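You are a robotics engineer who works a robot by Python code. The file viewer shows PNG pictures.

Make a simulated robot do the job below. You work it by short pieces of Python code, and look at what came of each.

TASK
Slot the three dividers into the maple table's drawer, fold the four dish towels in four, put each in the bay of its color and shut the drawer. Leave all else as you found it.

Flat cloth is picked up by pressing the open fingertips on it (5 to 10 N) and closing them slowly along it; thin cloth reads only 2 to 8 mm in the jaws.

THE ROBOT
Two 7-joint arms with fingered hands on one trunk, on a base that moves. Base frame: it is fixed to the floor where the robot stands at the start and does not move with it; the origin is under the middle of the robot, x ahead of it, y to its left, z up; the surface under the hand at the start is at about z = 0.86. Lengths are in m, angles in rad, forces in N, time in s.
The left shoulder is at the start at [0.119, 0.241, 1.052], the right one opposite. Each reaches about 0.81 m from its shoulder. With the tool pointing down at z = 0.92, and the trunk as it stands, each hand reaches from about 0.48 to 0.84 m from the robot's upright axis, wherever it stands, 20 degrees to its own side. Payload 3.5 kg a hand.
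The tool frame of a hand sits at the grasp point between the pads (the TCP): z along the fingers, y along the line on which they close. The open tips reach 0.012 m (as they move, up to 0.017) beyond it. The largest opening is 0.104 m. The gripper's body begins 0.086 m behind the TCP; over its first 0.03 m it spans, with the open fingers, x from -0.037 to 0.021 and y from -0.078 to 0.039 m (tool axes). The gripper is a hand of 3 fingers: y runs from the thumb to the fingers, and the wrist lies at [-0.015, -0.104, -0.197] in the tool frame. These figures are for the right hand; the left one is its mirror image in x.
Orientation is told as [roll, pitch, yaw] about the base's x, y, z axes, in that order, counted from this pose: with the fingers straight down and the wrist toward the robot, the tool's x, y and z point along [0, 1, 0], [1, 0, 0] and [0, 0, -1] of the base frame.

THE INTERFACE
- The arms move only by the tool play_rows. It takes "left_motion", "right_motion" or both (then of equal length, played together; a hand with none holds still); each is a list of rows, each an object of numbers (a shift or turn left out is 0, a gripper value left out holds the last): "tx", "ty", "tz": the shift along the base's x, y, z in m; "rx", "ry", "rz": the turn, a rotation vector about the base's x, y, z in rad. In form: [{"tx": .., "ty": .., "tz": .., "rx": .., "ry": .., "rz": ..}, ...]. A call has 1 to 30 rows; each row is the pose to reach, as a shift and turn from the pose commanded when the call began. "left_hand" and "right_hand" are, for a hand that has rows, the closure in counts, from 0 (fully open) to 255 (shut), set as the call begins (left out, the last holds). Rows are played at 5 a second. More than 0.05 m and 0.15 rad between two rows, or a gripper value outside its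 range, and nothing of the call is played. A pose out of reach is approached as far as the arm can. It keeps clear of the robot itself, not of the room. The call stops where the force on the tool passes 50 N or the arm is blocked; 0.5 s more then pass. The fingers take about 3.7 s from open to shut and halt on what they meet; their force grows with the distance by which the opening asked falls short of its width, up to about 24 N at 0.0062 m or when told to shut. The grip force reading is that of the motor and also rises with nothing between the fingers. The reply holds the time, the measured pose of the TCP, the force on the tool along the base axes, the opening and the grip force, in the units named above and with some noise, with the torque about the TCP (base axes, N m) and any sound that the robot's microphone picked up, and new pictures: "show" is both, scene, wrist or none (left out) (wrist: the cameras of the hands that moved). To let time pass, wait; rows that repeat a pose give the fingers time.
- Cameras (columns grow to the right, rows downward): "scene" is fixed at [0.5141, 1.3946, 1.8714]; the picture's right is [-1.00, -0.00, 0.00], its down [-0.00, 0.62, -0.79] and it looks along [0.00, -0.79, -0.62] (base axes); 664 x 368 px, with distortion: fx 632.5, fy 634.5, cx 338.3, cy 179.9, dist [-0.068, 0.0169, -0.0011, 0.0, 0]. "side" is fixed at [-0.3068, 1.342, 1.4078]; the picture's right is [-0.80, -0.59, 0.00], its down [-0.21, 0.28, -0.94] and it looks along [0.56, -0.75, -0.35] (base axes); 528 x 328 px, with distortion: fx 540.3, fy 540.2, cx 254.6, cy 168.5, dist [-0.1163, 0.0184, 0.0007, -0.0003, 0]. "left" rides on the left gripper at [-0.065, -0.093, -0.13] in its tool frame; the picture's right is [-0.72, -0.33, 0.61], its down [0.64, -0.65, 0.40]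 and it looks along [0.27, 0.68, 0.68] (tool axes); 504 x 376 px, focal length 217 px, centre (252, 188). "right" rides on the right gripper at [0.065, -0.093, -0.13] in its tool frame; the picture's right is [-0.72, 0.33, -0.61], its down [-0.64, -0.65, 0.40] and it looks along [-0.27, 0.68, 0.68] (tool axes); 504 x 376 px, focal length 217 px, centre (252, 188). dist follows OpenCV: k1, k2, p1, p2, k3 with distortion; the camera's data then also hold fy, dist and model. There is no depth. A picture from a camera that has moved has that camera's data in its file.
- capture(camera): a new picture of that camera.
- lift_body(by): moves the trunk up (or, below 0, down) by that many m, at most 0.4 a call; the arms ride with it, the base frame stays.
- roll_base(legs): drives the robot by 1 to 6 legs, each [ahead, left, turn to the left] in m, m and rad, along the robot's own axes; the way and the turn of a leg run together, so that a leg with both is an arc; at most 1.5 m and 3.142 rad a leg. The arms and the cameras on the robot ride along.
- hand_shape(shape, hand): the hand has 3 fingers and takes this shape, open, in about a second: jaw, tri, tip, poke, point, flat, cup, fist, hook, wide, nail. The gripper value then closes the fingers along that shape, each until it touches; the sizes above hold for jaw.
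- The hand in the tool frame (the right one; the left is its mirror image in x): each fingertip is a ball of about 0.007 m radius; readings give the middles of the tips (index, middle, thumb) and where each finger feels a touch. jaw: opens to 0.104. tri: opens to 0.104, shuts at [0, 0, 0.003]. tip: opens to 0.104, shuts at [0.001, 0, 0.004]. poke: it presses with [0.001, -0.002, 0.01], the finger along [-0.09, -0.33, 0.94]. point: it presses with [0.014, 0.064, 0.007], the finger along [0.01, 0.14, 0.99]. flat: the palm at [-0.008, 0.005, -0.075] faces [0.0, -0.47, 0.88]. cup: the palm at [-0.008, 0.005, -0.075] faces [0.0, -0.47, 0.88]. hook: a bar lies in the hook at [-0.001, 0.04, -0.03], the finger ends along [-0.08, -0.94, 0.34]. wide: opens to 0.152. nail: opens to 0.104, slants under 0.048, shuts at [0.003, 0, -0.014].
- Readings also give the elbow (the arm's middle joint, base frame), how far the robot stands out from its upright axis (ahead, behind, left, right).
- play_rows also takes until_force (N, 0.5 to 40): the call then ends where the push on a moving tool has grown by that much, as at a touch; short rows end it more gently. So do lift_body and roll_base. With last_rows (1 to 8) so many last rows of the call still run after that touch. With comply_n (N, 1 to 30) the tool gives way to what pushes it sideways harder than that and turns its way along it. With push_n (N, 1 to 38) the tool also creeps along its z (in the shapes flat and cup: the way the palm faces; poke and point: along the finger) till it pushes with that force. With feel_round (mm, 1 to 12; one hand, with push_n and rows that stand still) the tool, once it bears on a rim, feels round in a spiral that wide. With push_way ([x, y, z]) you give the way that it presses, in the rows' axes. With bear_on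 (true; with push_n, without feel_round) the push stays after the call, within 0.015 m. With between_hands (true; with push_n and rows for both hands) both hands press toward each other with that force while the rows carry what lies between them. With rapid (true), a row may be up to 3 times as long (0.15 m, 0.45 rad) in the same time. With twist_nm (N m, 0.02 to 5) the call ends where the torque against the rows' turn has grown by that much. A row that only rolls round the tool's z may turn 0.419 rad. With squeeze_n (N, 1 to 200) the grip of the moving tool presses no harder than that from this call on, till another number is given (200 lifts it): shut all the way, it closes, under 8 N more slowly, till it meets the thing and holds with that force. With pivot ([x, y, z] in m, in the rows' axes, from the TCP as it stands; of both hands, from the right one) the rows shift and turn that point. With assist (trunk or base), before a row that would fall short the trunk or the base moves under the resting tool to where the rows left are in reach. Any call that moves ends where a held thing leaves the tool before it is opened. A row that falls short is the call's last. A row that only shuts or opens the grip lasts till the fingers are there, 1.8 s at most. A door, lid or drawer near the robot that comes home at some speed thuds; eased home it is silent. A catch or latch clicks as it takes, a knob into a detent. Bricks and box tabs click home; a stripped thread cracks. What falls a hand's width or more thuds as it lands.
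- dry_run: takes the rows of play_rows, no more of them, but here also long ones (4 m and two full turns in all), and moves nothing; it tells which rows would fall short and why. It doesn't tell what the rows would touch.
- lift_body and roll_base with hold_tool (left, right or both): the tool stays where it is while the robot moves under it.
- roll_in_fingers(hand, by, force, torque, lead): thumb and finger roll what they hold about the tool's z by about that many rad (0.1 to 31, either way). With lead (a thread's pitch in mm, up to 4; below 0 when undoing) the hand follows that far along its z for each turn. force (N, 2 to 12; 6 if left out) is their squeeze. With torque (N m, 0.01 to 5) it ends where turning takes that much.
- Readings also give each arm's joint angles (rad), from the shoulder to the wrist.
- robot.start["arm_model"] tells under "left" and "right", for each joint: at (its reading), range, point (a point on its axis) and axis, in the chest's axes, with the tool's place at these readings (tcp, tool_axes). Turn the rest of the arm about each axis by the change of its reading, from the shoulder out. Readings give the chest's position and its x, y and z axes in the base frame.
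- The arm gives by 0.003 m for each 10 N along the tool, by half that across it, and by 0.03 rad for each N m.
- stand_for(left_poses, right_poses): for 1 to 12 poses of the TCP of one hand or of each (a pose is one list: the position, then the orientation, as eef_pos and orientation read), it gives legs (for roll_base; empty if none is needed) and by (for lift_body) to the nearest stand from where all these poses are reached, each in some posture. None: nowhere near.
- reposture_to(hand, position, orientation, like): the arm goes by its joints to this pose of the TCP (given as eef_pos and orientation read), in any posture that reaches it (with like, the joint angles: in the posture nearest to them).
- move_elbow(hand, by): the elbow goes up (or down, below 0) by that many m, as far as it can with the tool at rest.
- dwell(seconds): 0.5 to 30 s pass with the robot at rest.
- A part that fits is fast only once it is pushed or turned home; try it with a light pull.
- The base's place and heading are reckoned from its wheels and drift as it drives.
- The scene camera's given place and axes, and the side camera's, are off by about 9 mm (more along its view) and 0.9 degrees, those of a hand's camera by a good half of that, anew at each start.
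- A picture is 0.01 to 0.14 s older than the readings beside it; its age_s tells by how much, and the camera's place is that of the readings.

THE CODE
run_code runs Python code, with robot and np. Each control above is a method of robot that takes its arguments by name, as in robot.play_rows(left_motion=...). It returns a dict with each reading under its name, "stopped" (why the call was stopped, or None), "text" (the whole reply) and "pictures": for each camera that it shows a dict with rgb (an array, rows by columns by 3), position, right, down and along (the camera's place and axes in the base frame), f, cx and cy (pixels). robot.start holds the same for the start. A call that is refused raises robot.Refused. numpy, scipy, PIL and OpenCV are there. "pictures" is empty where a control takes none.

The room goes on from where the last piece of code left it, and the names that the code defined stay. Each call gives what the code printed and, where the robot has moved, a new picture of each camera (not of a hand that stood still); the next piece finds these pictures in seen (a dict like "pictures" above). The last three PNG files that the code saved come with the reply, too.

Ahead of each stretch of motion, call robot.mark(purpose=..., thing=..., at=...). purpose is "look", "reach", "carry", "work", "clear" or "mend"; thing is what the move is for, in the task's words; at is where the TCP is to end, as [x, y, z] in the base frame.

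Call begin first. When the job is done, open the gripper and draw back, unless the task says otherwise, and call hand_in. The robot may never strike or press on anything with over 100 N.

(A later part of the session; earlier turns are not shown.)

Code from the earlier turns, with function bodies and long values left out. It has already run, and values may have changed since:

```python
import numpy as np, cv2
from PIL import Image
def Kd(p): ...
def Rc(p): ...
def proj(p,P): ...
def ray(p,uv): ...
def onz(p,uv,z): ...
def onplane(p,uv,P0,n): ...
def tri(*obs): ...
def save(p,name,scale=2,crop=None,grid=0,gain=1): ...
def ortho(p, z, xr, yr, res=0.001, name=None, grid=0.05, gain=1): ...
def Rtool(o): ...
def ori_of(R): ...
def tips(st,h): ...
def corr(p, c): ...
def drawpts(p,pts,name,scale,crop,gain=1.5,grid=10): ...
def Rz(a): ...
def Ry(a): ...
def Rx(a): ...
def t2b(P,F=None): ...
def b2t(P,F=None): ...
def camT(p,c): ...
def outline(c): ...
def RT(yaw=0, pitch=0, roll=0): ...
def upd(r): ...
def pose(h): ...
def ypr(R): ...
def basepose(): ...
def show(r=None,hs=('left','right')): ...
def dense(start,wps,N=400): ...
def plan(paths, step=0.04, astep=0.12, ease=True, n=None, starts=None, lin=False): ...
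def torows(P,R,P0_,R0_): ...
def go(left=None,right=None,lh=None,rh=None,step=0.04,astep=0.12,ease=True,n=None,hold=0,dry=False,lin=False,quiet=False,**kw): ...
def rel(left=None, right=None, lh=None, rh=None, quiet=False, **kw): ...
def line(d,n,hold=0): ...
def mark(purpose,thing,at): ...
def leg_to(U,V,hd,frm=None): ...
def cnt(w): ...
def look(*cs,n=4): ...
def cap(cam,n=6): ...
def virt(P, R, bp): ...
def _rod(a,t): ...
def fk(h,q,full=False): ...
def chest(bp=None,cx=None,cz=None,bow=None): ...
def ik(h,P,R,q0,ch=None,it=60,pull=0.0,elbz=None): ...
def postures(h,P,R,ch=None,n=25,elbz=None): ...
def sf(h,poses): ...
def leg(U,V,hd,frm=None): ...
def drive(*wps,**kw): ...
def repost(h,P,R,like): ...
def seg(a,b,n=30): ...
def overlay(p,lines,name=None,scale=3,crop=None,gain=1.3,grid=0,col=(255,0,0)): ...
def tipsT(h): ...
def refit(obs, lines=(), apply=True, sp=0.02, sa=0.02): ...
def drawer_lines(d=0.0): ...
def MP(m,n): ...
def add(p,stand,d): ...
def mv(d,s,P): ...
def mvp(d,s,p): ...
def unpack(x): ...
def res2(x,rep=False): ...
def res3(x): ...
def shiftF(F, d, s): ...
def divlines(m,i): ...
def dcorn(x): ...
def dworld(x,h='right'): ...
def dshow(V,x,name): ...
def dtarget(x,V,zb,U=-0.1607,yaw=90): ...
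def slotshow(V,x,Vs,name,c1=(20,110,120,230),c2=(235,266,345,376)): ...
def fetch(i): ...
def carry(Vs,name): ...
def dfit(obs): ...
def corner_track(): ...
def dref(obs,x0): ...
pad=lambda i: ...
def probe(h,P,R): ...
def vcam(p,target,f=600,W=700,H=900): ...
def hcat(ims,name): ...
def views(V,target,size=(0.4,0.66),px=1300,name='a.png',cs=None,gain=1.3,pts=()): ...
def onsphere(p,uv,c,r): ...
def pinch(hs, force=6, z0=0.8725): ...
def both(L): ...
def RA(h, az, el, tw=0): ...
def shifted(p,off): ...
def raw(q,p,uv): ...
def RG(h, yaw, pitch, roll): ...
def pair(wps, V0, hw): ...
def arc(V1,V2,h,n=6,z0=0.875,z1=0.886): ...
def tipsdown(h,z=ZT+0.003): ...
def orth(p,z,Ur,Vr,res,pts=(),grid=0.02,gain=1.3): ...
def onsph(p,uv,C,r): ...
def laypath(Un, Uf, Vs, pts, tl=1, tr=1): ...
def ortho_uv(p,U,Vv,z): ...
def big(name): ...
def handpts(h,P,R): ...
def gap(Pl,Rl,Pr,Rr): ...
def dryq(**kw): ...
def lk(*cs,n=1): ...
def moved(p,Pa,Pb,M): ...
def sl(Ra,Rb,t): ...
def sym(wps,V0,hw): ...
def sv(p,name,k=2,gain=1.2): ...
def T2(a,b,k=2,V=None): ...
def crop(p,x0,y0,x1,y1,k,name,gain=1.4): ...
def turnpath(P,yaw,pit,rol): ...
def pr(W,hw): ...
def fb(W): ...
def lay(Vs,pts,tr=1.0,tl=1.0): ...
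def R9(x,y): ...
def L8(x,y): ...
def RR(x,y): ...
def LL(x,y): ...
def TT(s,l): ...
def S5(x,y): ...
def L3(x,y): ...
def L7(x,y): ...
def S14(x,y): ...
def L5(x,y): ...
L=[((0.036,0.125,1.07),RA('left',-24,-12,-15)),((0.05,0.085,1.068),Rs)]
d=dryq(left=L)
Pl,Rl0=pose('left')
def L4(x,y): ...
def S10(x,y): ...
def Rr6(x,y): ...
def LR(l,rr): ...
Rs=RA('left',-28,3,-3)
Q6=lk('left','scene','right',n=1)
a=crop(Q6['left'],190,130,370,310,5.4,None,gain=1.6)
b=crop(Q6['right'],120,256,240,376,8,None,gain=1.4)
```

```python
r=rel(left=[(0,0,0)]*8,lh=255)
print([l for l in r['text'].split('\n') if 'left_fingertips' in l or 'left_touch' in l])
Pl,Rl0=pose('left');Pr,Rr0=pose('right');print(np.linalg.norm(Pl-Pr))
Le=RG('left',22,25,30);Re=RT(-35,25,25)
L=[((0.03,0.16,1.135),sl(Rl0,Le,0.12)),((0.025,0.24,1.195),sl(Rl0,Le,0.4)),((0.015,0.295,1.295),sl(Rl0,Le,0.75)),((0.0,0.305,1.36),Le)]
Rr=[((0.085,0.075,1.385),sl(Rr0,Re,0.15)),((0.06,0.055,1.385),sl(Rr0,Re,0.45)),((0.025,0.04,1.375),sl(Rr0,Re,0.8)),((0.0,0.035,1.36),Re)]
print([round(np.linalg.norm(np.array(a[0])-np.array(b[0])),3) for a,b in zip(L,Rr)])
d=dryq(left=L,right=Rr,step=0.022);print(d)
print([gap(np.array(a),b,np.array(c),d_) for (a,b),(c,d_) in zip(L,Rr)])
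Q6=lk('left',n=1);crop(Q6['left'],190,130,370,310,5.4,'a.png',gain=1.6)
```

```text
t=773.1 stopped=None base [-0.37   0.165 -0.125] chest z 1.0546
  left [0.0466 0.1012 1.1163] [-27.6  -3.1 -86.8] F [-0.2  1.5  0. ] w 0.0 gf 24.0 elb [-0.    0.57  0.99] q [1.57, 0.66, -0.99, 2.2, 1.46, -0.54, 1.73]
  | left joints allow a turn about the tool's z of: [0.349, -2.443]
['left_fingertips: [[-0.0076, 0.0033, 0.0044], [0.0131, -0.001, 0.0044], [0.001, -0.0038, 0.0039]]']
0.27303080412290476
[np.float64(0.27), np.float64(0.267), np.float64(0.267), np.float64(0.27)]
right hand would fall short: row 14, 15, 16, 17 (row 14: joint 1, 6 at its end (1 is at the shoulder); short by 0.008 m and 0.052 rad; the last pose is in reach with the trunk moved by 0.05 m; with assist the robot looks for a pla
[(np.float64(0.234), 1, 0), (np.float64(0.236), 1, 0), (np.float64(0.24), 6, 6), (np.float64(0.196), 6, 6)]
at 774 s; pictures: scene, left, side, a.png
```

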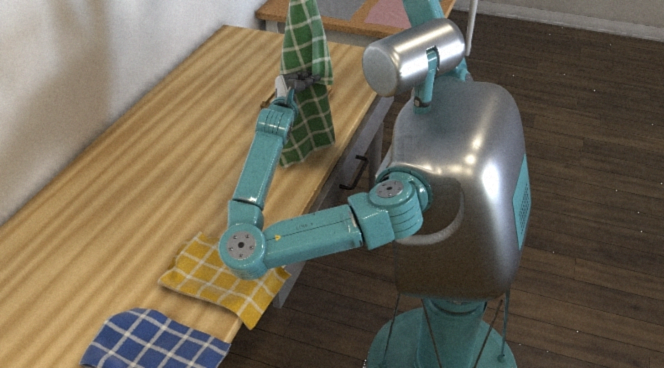

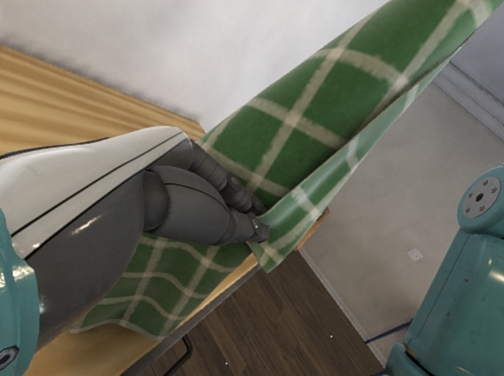

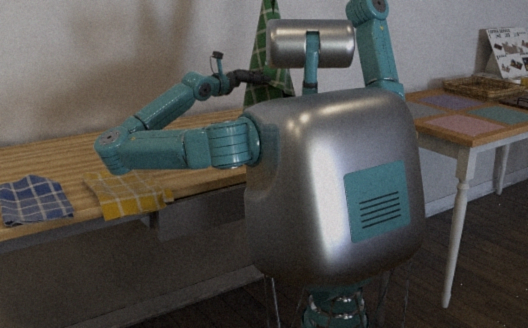

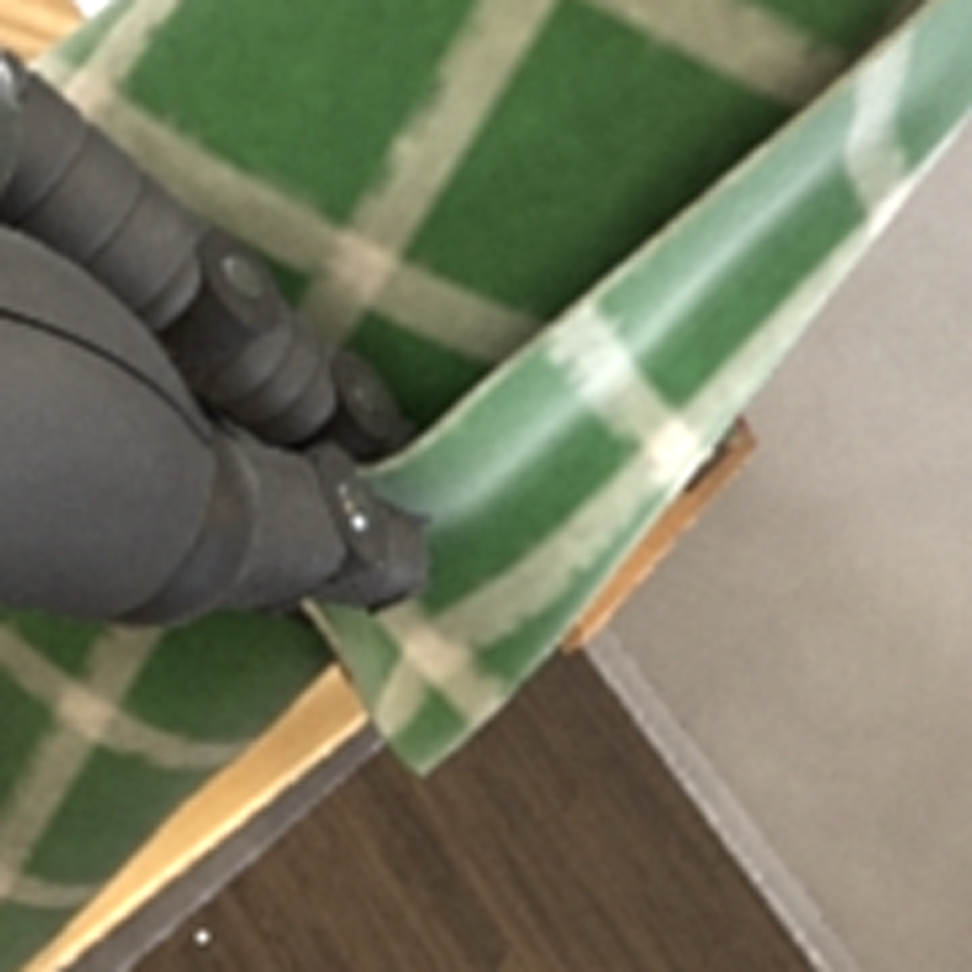

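```python
for (ue,ze,o) in [(0.02,1.35,(-30,30,25)),(0.03,1.345,(-25,32,28)),(0.04,1.34,(-15,32,28))]:
    Re=RT(*o)
    L=[((0.032,0.16,1.135),sl(Rl0,Le,0.12)),((0.03,0.24,1.195),sl(Rl0,Le,0.4)),((0.026,0.293,1.29),sl(Rl0,Le,0.75)),((ue,0.305,ze),Le)]
    Rr=[((0.087,0.075,1.384),sl(Rr0,Re,0.15)),((0.07,0.055,1.382),sl(Rr0,Re,0.45)),((0.045,0.04,1.366),sl(Rr0,Re,0.8)),((ue,0.035,ze),Re)]
    d=dryq(left=L,right=Rr,step=0.022);print(d[:150])
    if 'every' in d: break
if 'every' in d:
    mark('work','green dish towel',(ue,0.305,ze))
    r=go(left=L,right=Rr,step=0.022,hold=3)
    Q6=lk('left','right','scene','side',n=1)
    a=crop(Q6['left'],210,70,500,376,4,None,gain=1.3);b=crop(Q6['right'],0,70,290,376,4,None,gain=1.3)
    Image.fromarray(a).save('a.png');Image.fromarray(b).save('b.png')
```

```text
right hand would fall short: row 17 (row 17: joint 1, 6 at its end (1 is at the shoulder); short by 0.005 m and 0.035 rad; the last pose is in reach w
every row is in reach
t=777.8 stopped=None base [-0.37   0.165 -0.125] chest z 1.0547
  left [0.0291 0.3041 1.3446] [-22.4  24.9 -29.7] F [-0.6 -3.2  0.1] w 0.0 gf 23.9 elb [-0.07  0.6   1.2 ] q [2.47, 0.75, -0.74, 1.63, 1.83, -1.58, 0.95]
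  right [0.0301 0.0355 1.3446] [-25.2  31.6  28.2] F [-0.3  4.  -3.1] w 0.0 gf 24.0 elb [-0.14 -0.22  1.29] q [2.94, 0.6, -1.21, 1.83, 1.46, -1.88, 1.62]
  | left joints allow a turn about the tool's z of: [1.92, -1.222]
  | right joints allow a turn about the tool's z of: [0.175, -2.793]
at 780 s; pictures: scene, right, left, side, a.png, b.png
```

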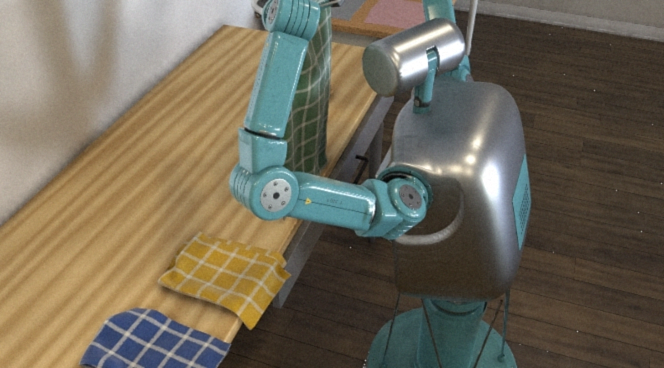

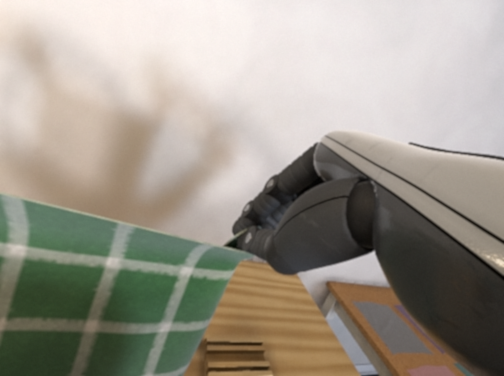

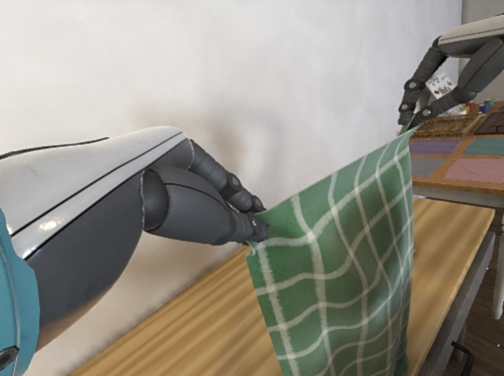

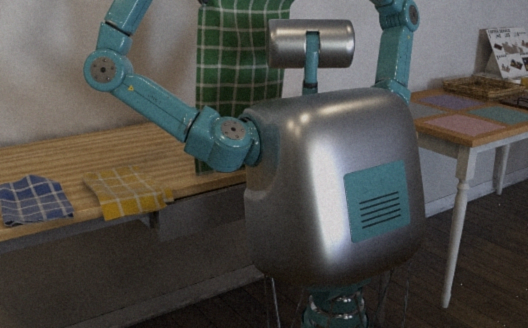

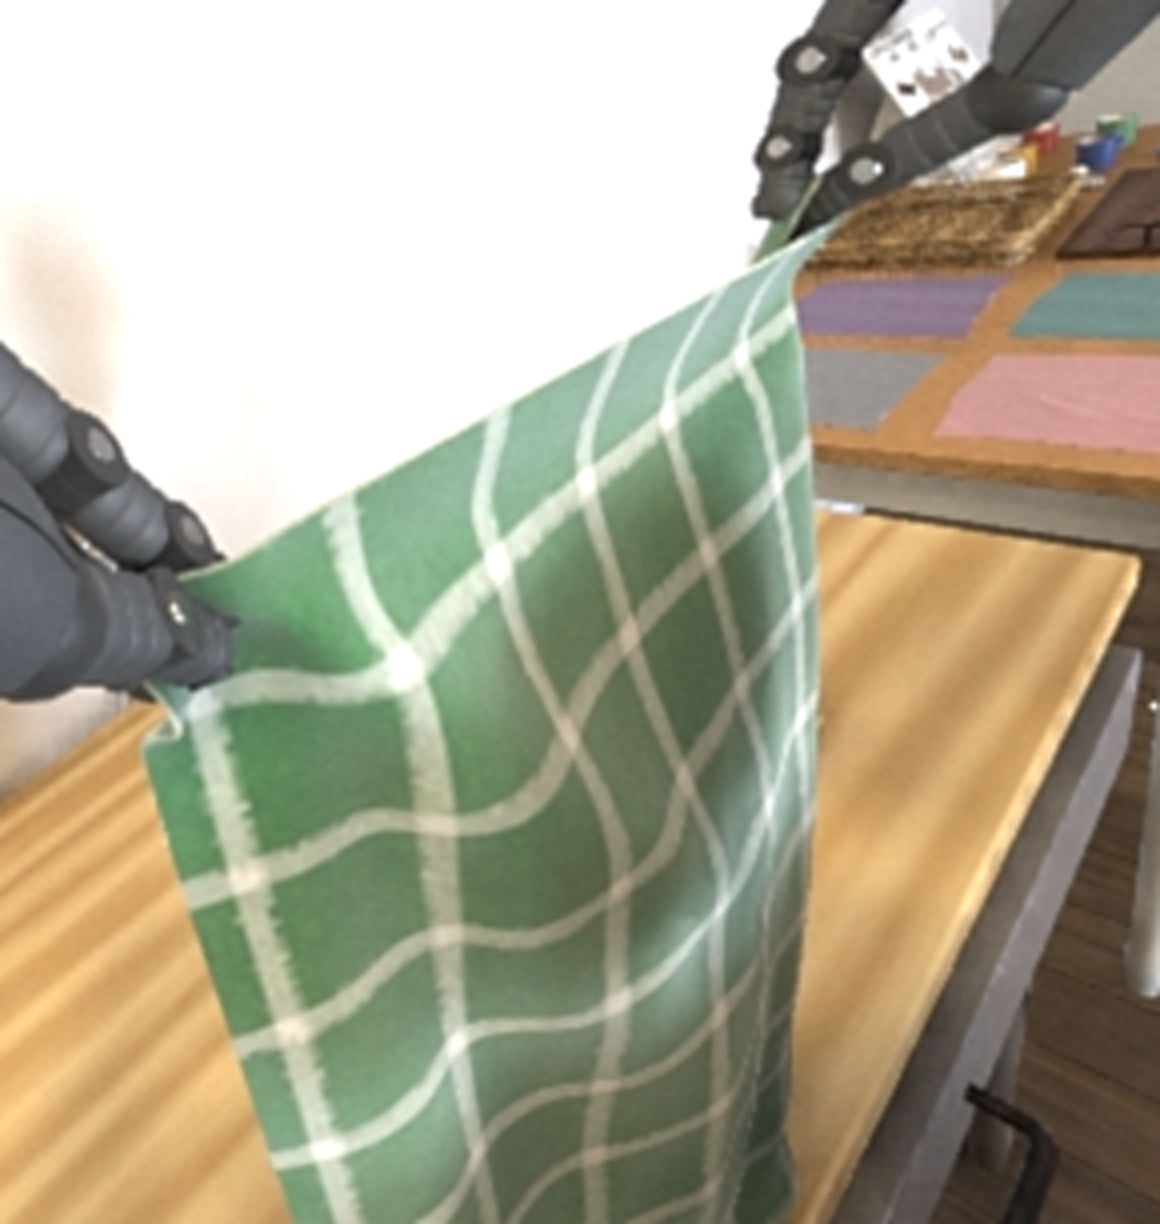

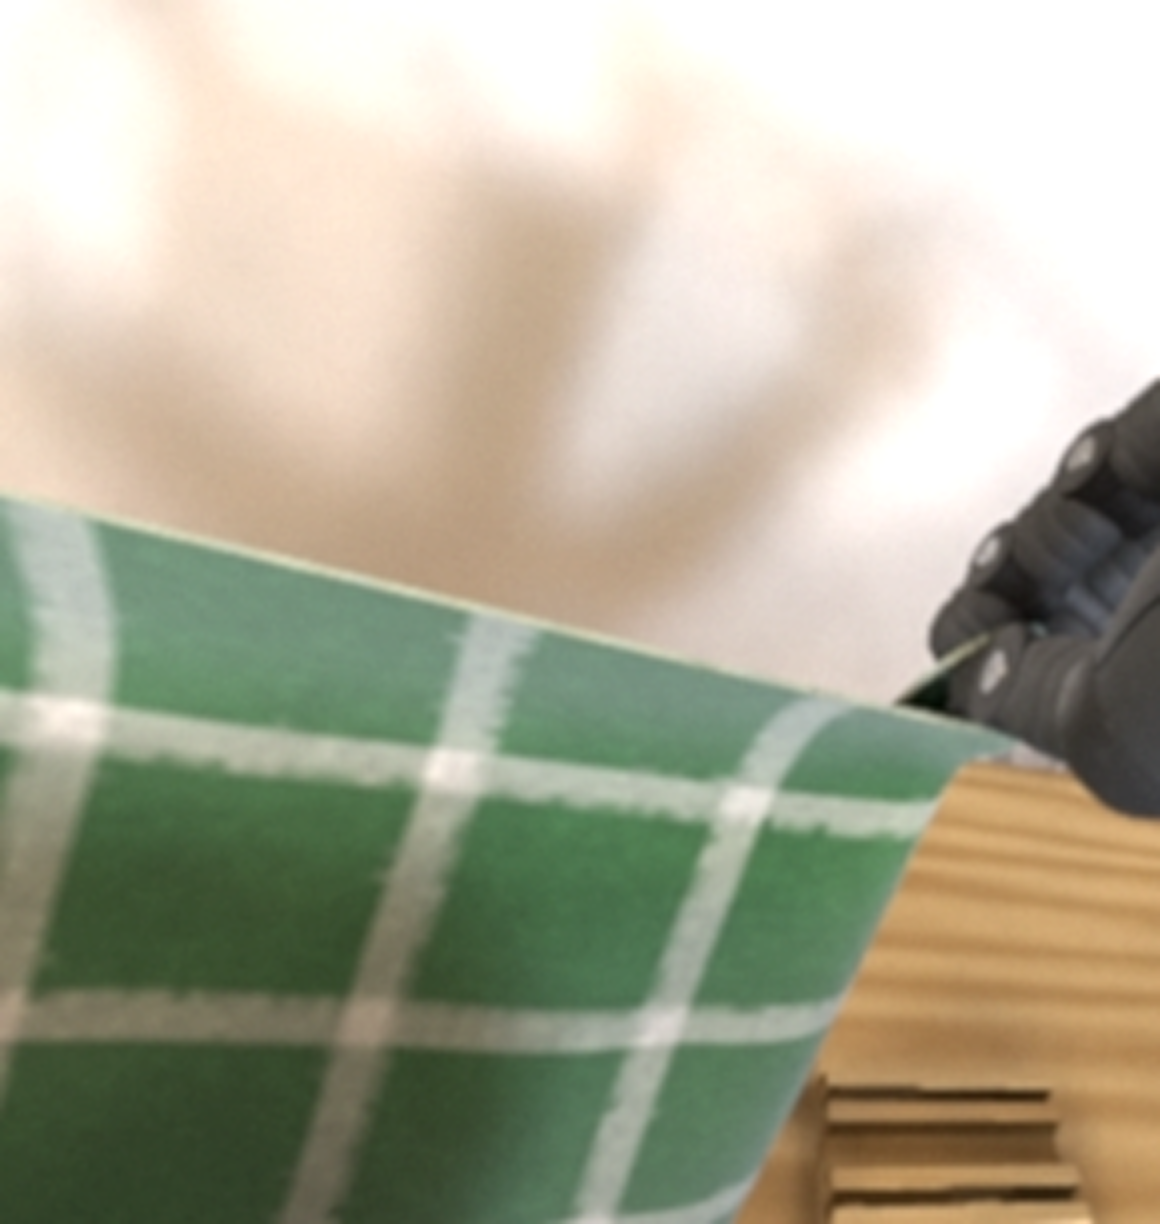

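```python
Pl,Rl0=pose('left');Pr,Rr0=pose('right')
from scipy.spatial.transform import Rotation as Ro
for az,el,tw in [(10,30,-70),(20,30,-75),(30,30,-80),(10,40,-70),(20,20,-80),(0,30,-90)]:
    Re=RA('right',az,el,tw)
    rv=Ro.from_matrix(Re@Rr0.T).as_rotvec()
    Rr=[((0.015,0.035,1.35),sl(Rr0,Re,0.5)),((0.0,0.033,1.355),Re)]
    print(az,el,tw,np.round(np.degrees(np.linalg.norm(rv))),np.round(rv/np.linalg.norm(rv),2),dryq(right=Rr)[:130])
```

```text
10 30 -70 93.0 [ 0.68  0.65 -0.34] right hand would fall short: row 5, 6, 7, 8, 9, 10, 11, 12, 13, 14, 15 (row 5: joint 1, 6 at its end (1 is at the shoulder); short
20 30 -75 101.0 [ 0.7   0.57 -0.43] right hand would fall short: row 4, 5, 6, 7, 8, 9, 10, 11, 12, 13, 14, 15, 16 (row 4: joint 1, 6 at its end (1 is at the shoulder)
30 30 -80 110.0 [ 0.71  0.5  -0.5 ] right hand would fall short: row 4, 5, 6, 7, 8, 9, 10, 11, 12, 13, 14, 15, 16, 17, 18 (row 4: joint 1, 6 at its end (1 is at the s
10 40 -70 88.0 [ 0.62  0.66 -0.42] right hand would fall short: row 4, 5, 6, 7, 8, 9, 10, 11, 12, 13, 14 (row 4: joint 1, 6 at its end (1 is at the shoulder); short 
20 20 -80 110.0 [ 0.73  0.57 -0.37] right hand would fall short: row 5, 6, 7, 8, 9, 10, 11, 12, 13, 14, 15, 16 (row 5: joint 1, 6 at its end (1 is at the shoulder); s
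0 30 -90 106.0 [ 0.58  0.72 -0.39] right hand would fall short: row 4, 5, 6, 7, 8, 9, 10, 11, 12, 13, 14, 15, 16, 17 (row 4: joint 1, 6 at its end (1 is at the shoul
at 780 s; pictures: scene, side
```

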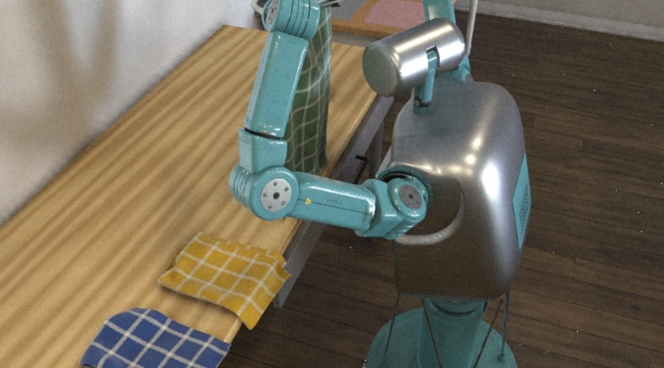

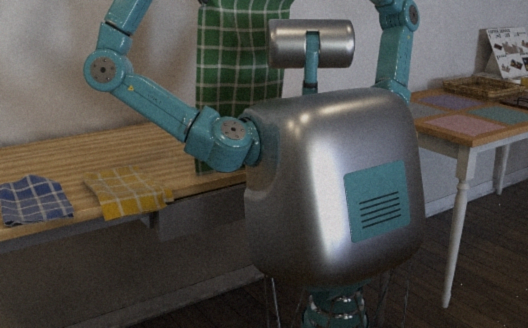

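```python
good=[]
for P in [(0.0,0.04,1.335),(0.03,0.06,1.335)]:
  for az,el,tw in [(0,0,-80),(15,0,-80),(30,0,-80),(15,-15,-80),(15,10,-60),(30,-15,-90),(15,0,-60)]:
    Re=RA('right',az,el,tw);Rm=RA('right',az+15,(el+25)/2+5,5);Rm2=RA('right',az+5,el+3,tw/2)
    P=np.array(P)
    Rr=[((Pr+P)/2,Rm),(P,Rm2),(P,Re)]
    d=dryq(right=Rr,astep=0.13);print(P,az,el,tw,d[:120])
```

```text
[0.    0.04  1.335] 0 0 -80 every row is in reach
[0.    0.04  1.335] 15 0 -80 every row is in reach
[0.    0.04  1.335] 30 0 -80 right hand would fall short: row 14, 15, 16, 17, 18, 19, 20 (row 14: joint 1, 7 at its end (1 is at the shoulder); short
[0.    0.04  1.335] 15 -15 -80 every row is in reach
[0.    0.04  1.335] 15 10 -60 every row is in reach
[0.    0.04  1.335] 30 -15 -90 right hand would fall short: row 13, 14, 15, 16, 17, 18, 19, 20, 21, 22, 23 (row 13: joint 6, 7 at its end (1 is at the 
[0.    0.04  1.335] 15 0 -60 every row is in reach
[0.03  0.06  1.335] 0 0 -80 every row is in reach
[0.03  0.06  1.335] 15 0 -80 every row is in reach
[0.03  0.06  1.335] 30 0 -80 right hand would fall short: row 14, 15, 16, 17, 18, 19, 20 (row 14: joint 1, 7 at its end (1 is at the shoulder); short
[0.03  0.06  1.335] 15 -15 -80 every row is in reach
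[0.03  0.06  1.335] 15 10 -60 every row is in reach
[0.03  0.06  1.335] 30 -15 -90 right hand would fall short: row 14, 15, 16, 17, 18, 19, 20, 21, 22, 23 (row 14: joint 6, 7 at its end (1 is at the shou
[0.03  0.06  1.335] 15 0 -60 every row is in reach
at 780 s; pictures: scene, side
```

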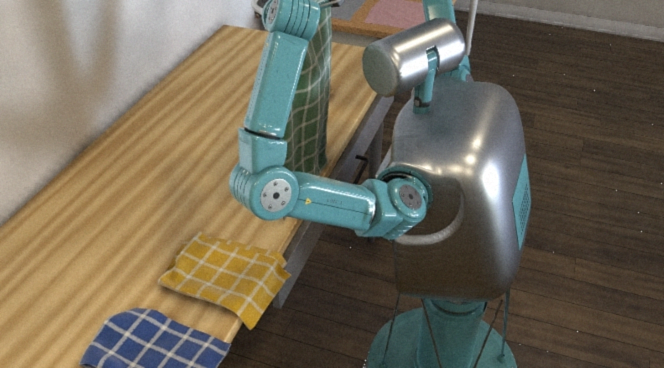

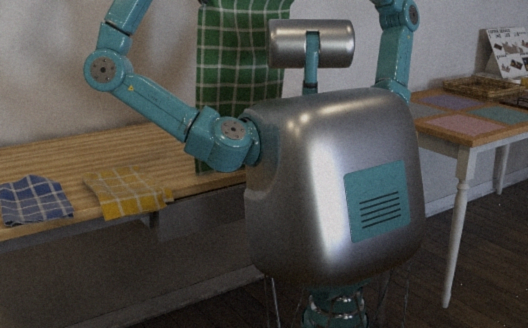

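```python
az,el,tw=12,0,-80
Re=RA('right',az,el,tw);Rm=RA('right',az+15,(el+25)/2+5,5);Rm2=RA('right',az+5,el+3,tw/2)
Rr=[((0.02,0.046,1.342),Rm),((0.003,0.048,1.34),Rm2),((-0.005,0.045,1.34),Re)]
L=[((0.02,0.306,1.343),Le),((0.003,0.312,1.342),Le),((-0.005,0.32,1.342),Le)]
d=dryq(left=L,right=Rr,astep=0.12);print(d)
if 'every' in d:
    r=go(left=L,right=Rr,astep=0.12,hold=3)
    Q6=lk('left','right','scene','side',n=1)
    a=crop(Q6['left'],210,40,504,376,4,None,gain=1.3);Image.fromarray(a).save('a.png');sv(Q6['right'],'b.png')
```

```text
every row is in reach
t=784.9 stopped=None base [-0.37   0.165 -0.125] chest z 1.0538
  left [-0.0044  0.3206  1.3427] [-22.   25.1 -30.3] F [-0.6  0.1 -0.4] w 0.0 gf 23.7 elb [-0.09  0.61  1.2 ] q [2.49, 0.81, -0.69, 1.7, 1.88, -1.62, 1.0]
  right [-0.0047  0.045   1.3412] [-11.5 -79.9  90.6] F [-1.8  1.7 -4.9] w 0.0 gf 24.1 elb [-0.12 -0.29  1.21] q [2.7, 0.9, -1.13, 1.66, 2.43, -1.52, 3.02]
  | left joints allow a turn about the tool's z of: [2.094, -1.047]
  | right joints allow a turn about the tool's z of: [0.349, -6.283]
at 786 s; pictures: scene, right, left, side, a.png, b.png
```

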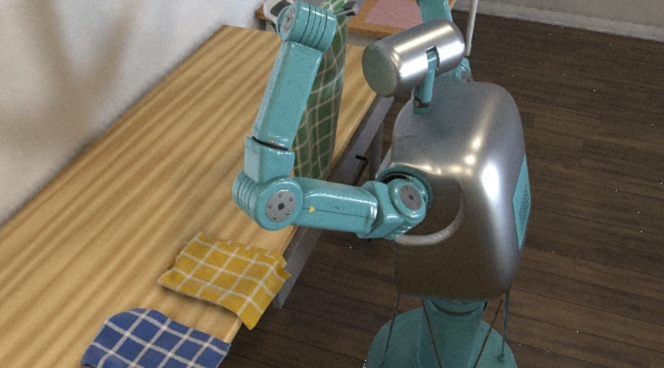

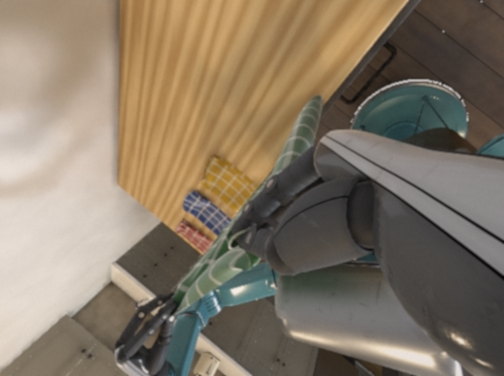

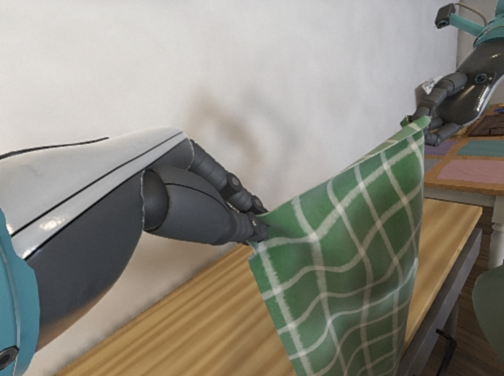

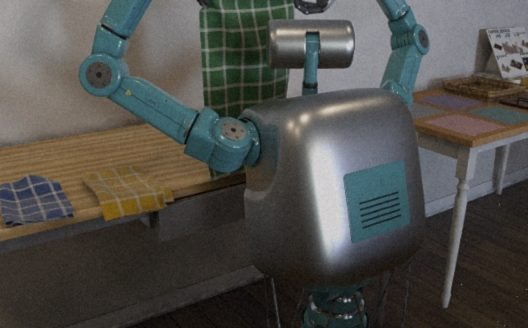

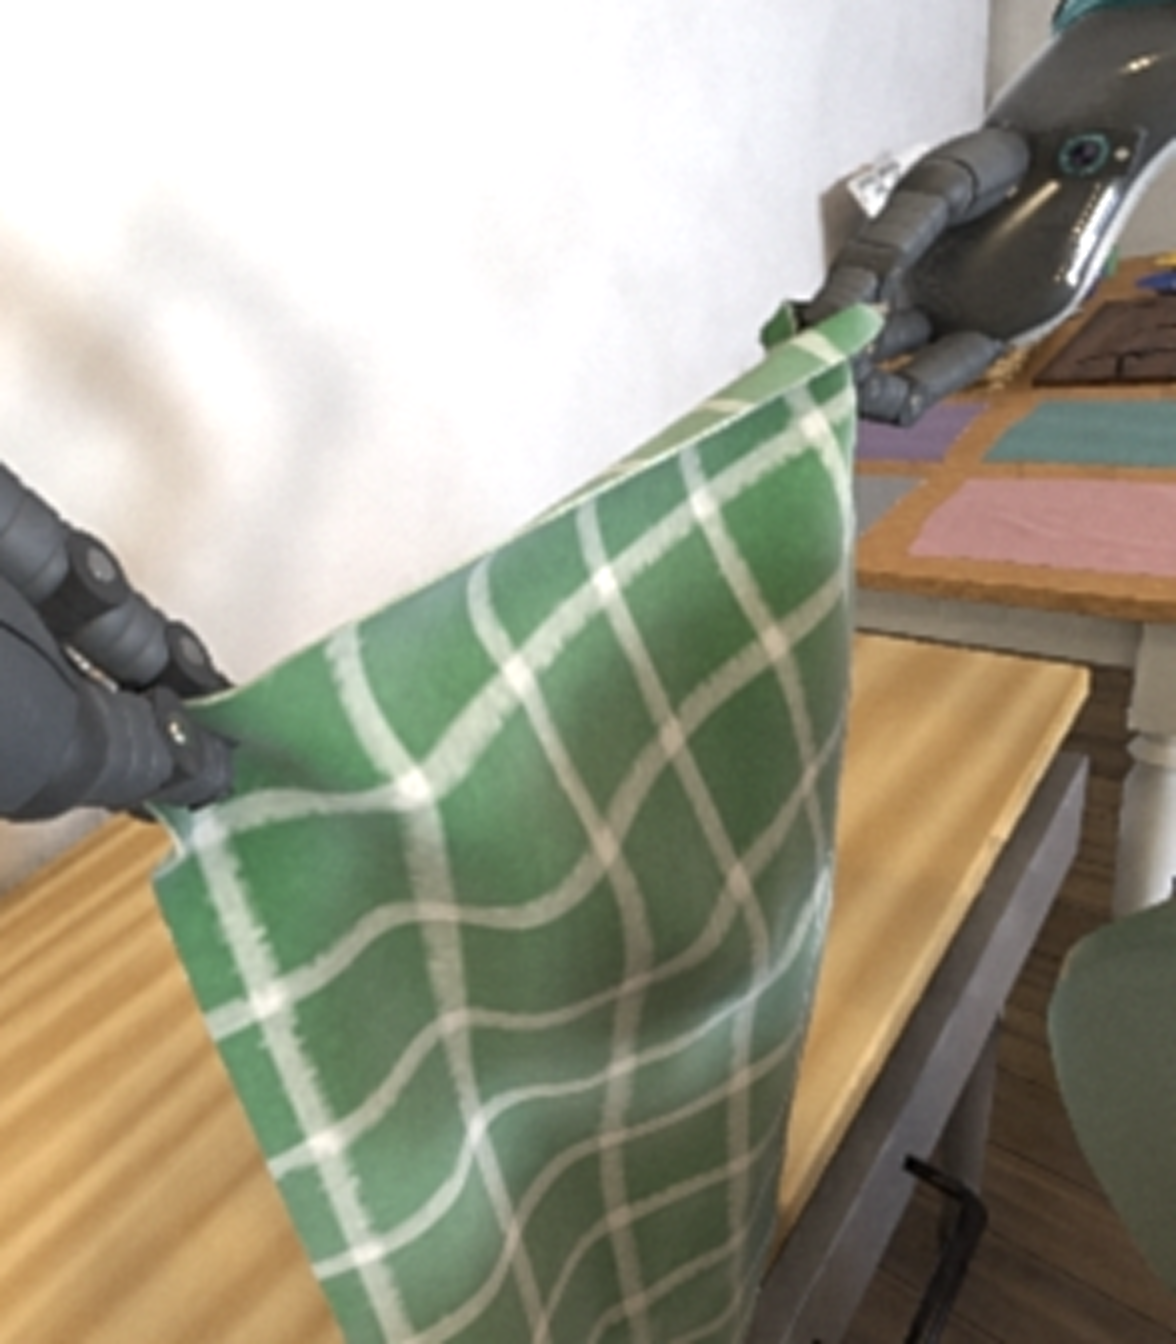

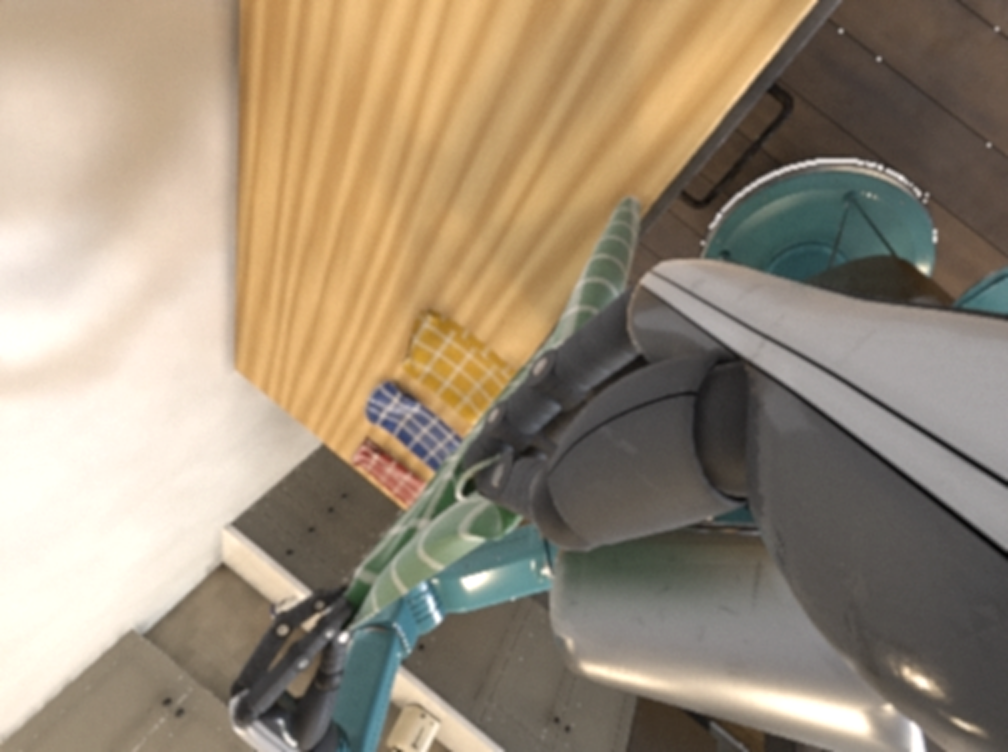

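```python
Q6=lk('left','right','scene','side',n=2)
def onU(p,Uval,Vr,Zr,res,gain=1.5):
    Vs=np.arange(Vr[1],Vr[0],-res);Zs=np.arange(Zr[1],Zr[0],-res)
    VV,ZZ=np.meshgrid(Vs,Zs);P=np.stack([np.full(VV.size,Uval),VV.ravel(),ZZ.ravel()],1)
    uv=np.asarray(proj(p,P)).reshape(-1,2).astype(np.float32)
    im=cv2.remap(p['rgb'].astype(np.float32),uv[:,0].reshape(VV.shape),uv[:,1].reshape(VV.shape),cv2.INTER_CUBIC)
    im=np.clip(im*gain,0,255).astype(np.uint8)
    for v in np.arange(np.ceil(Vr[0]/0.05)*0.05,Vr[1],0.05):
        x=int((Vr[1]-v)/res);cv2.line(im,(x,0),(x,12),(0,255,255),1);cv2.putText(im,'%.2f'%v,(x-15,26),0,0.4,(0,255,255),1)
    for z in np.arange(np.ceil(Zr[0]/0.05)*0.05,Zr[1],0.05):
        y=int((Zr[1]-z)/res);cv2.line(im,(0,y),(12,y),(0,255,255),1);cv2.putText(im,'%.2f'%z,(14,y+4),0,0.4,(0,255,255),1)
    return im
hcat([onU(Q6[c],-0.005,(-0.05,0.42),(0.8,1.42),0.00075,gain=g) for c,g in (('side',2.2),('scene',1.4),('left',1.4))],'a.png')
crop(Q6['right'],160,90,340,330,5,'b.png',gain=1.3)
```

```text
at 786 s; pictures: a.png, b.png
```

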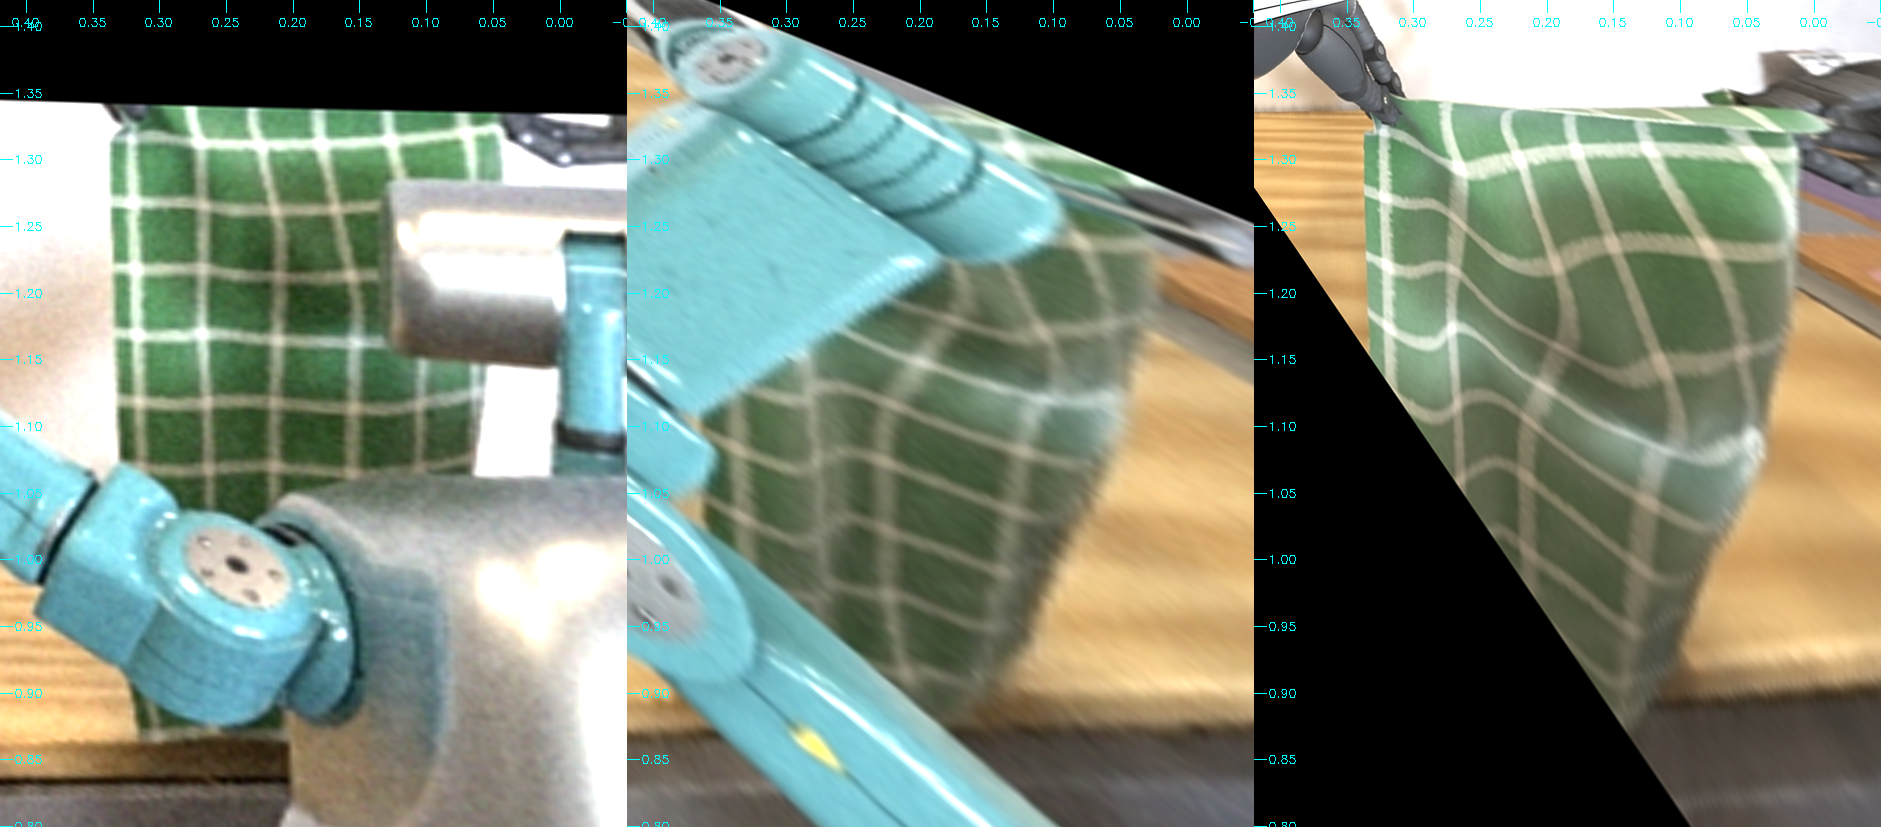

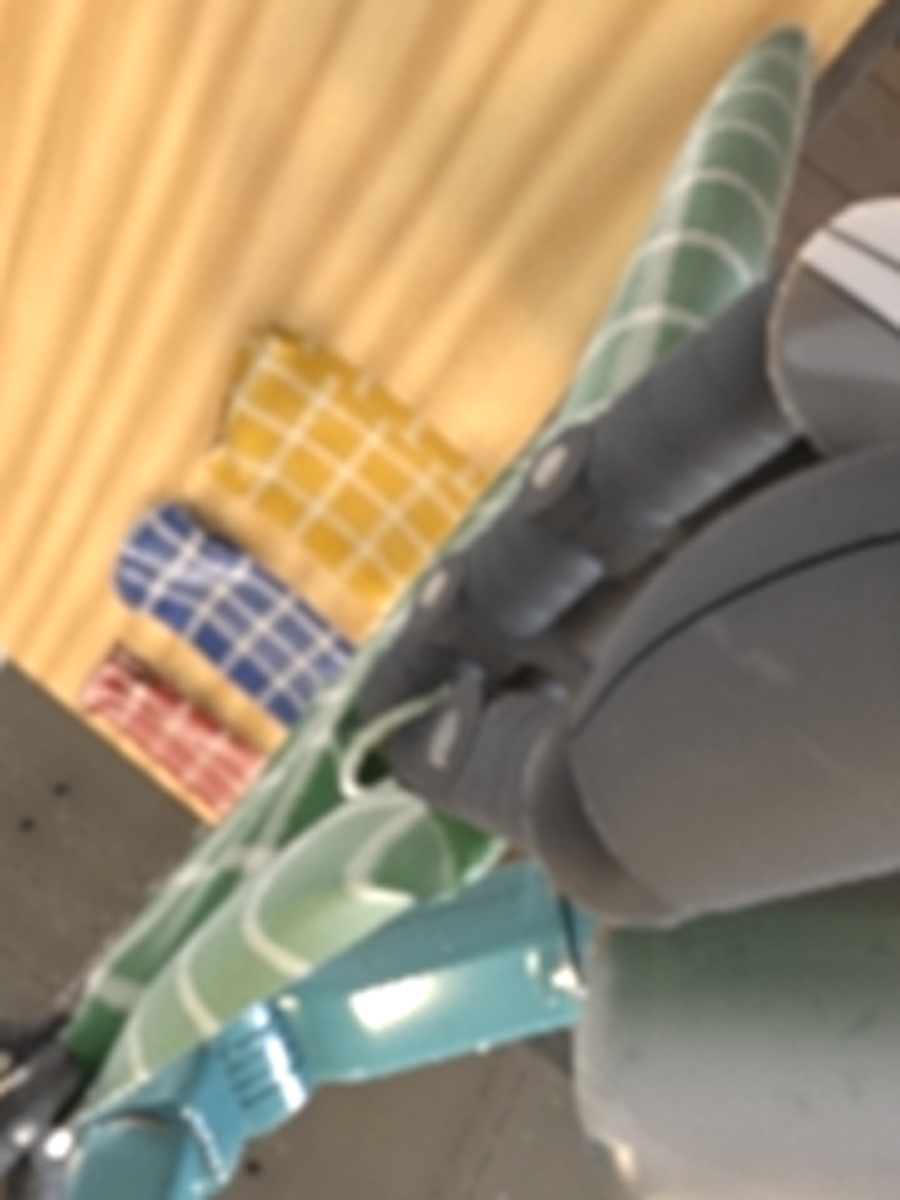

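```python
for az,el,tw in [(35,-10,-70),(30,-5,-70),(25,0,-70),(20,0,-75),(12,0,-80)]:
    Re=RA('right',az,el,tw)
    Rr=[((-0.005,0.034,1.34),Re)];L=[((-0.005,0.326,1.342),Le)]
    d=dryq(left=L,right=Rr,n=8);print(az,el,tw,d[:140])
    if 'every' in d: break
r=go(left=L,right=Rr,n=8,hold=2)
Q6=lk('left','right','scene','side',n=1)
hcat([onU(Q6[c],-0.005,(-0.05,0.42),(0.8,1.42),0.00075,gain=g) for c,g in (('side',2.2),('scene',1.4),('left',1.4))],'a.png')
crop(Q6['right'],120,50,340,330,4,'b.png',gain=1.3)
```

```text
35 -10 -70 right hand would fall short: row 4, 5, 6, 7, 8 (row 4: joint 1, 7 at its end (1 is at the shoulder); short by 0.002 m and 0.105 rad; another
30 -5 -70 right hand would fall short: row 5, 6, 7, 8 (row 5: joint 1, 7 at its end (1 is at the shoulder); short by 0.002 m and 0.087 rad; another po
25 0 -70 right hand would fall short: row 7, 8 (row 7: joint 1, 7 at its end (1 is at the shoulder); short by 0.003 m and 0.087 rad; another posture 
20 0 -75 every row is in reach
t=788.3 stopped=None base [-0.37   0.165 -0.125] chest z 1.0539
  left [-0.0054  0.3244  1.3414] [-22.   25.1 -30.2] F [-0.8 -2.6  0.1] w 0.0 gf 24.3 elb [-0.09  0.62  1.2 ] q [2.49, 0.82, -0.68, 1.7, 1.89, -1.62, 1.0]
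  right [-0.005   0.0345  1.339 ] [-20.1 -75.   89.7] F [-1.4  4.2 -4.9] w 0.0 gf 23.3 elb [-0.17 -0.31  1.22] q [2.96, 0.98, -1.42, 1.74, 2.44, -1.42, 3.01]
  | left joints allow a turn about the tool's z of: [1.92, -1.047]
  | right joints allow a turn about the tool's z of: [0.0, -2.443]
at 789 s; pictures: scene, right, left, side, a.png, b.png
```

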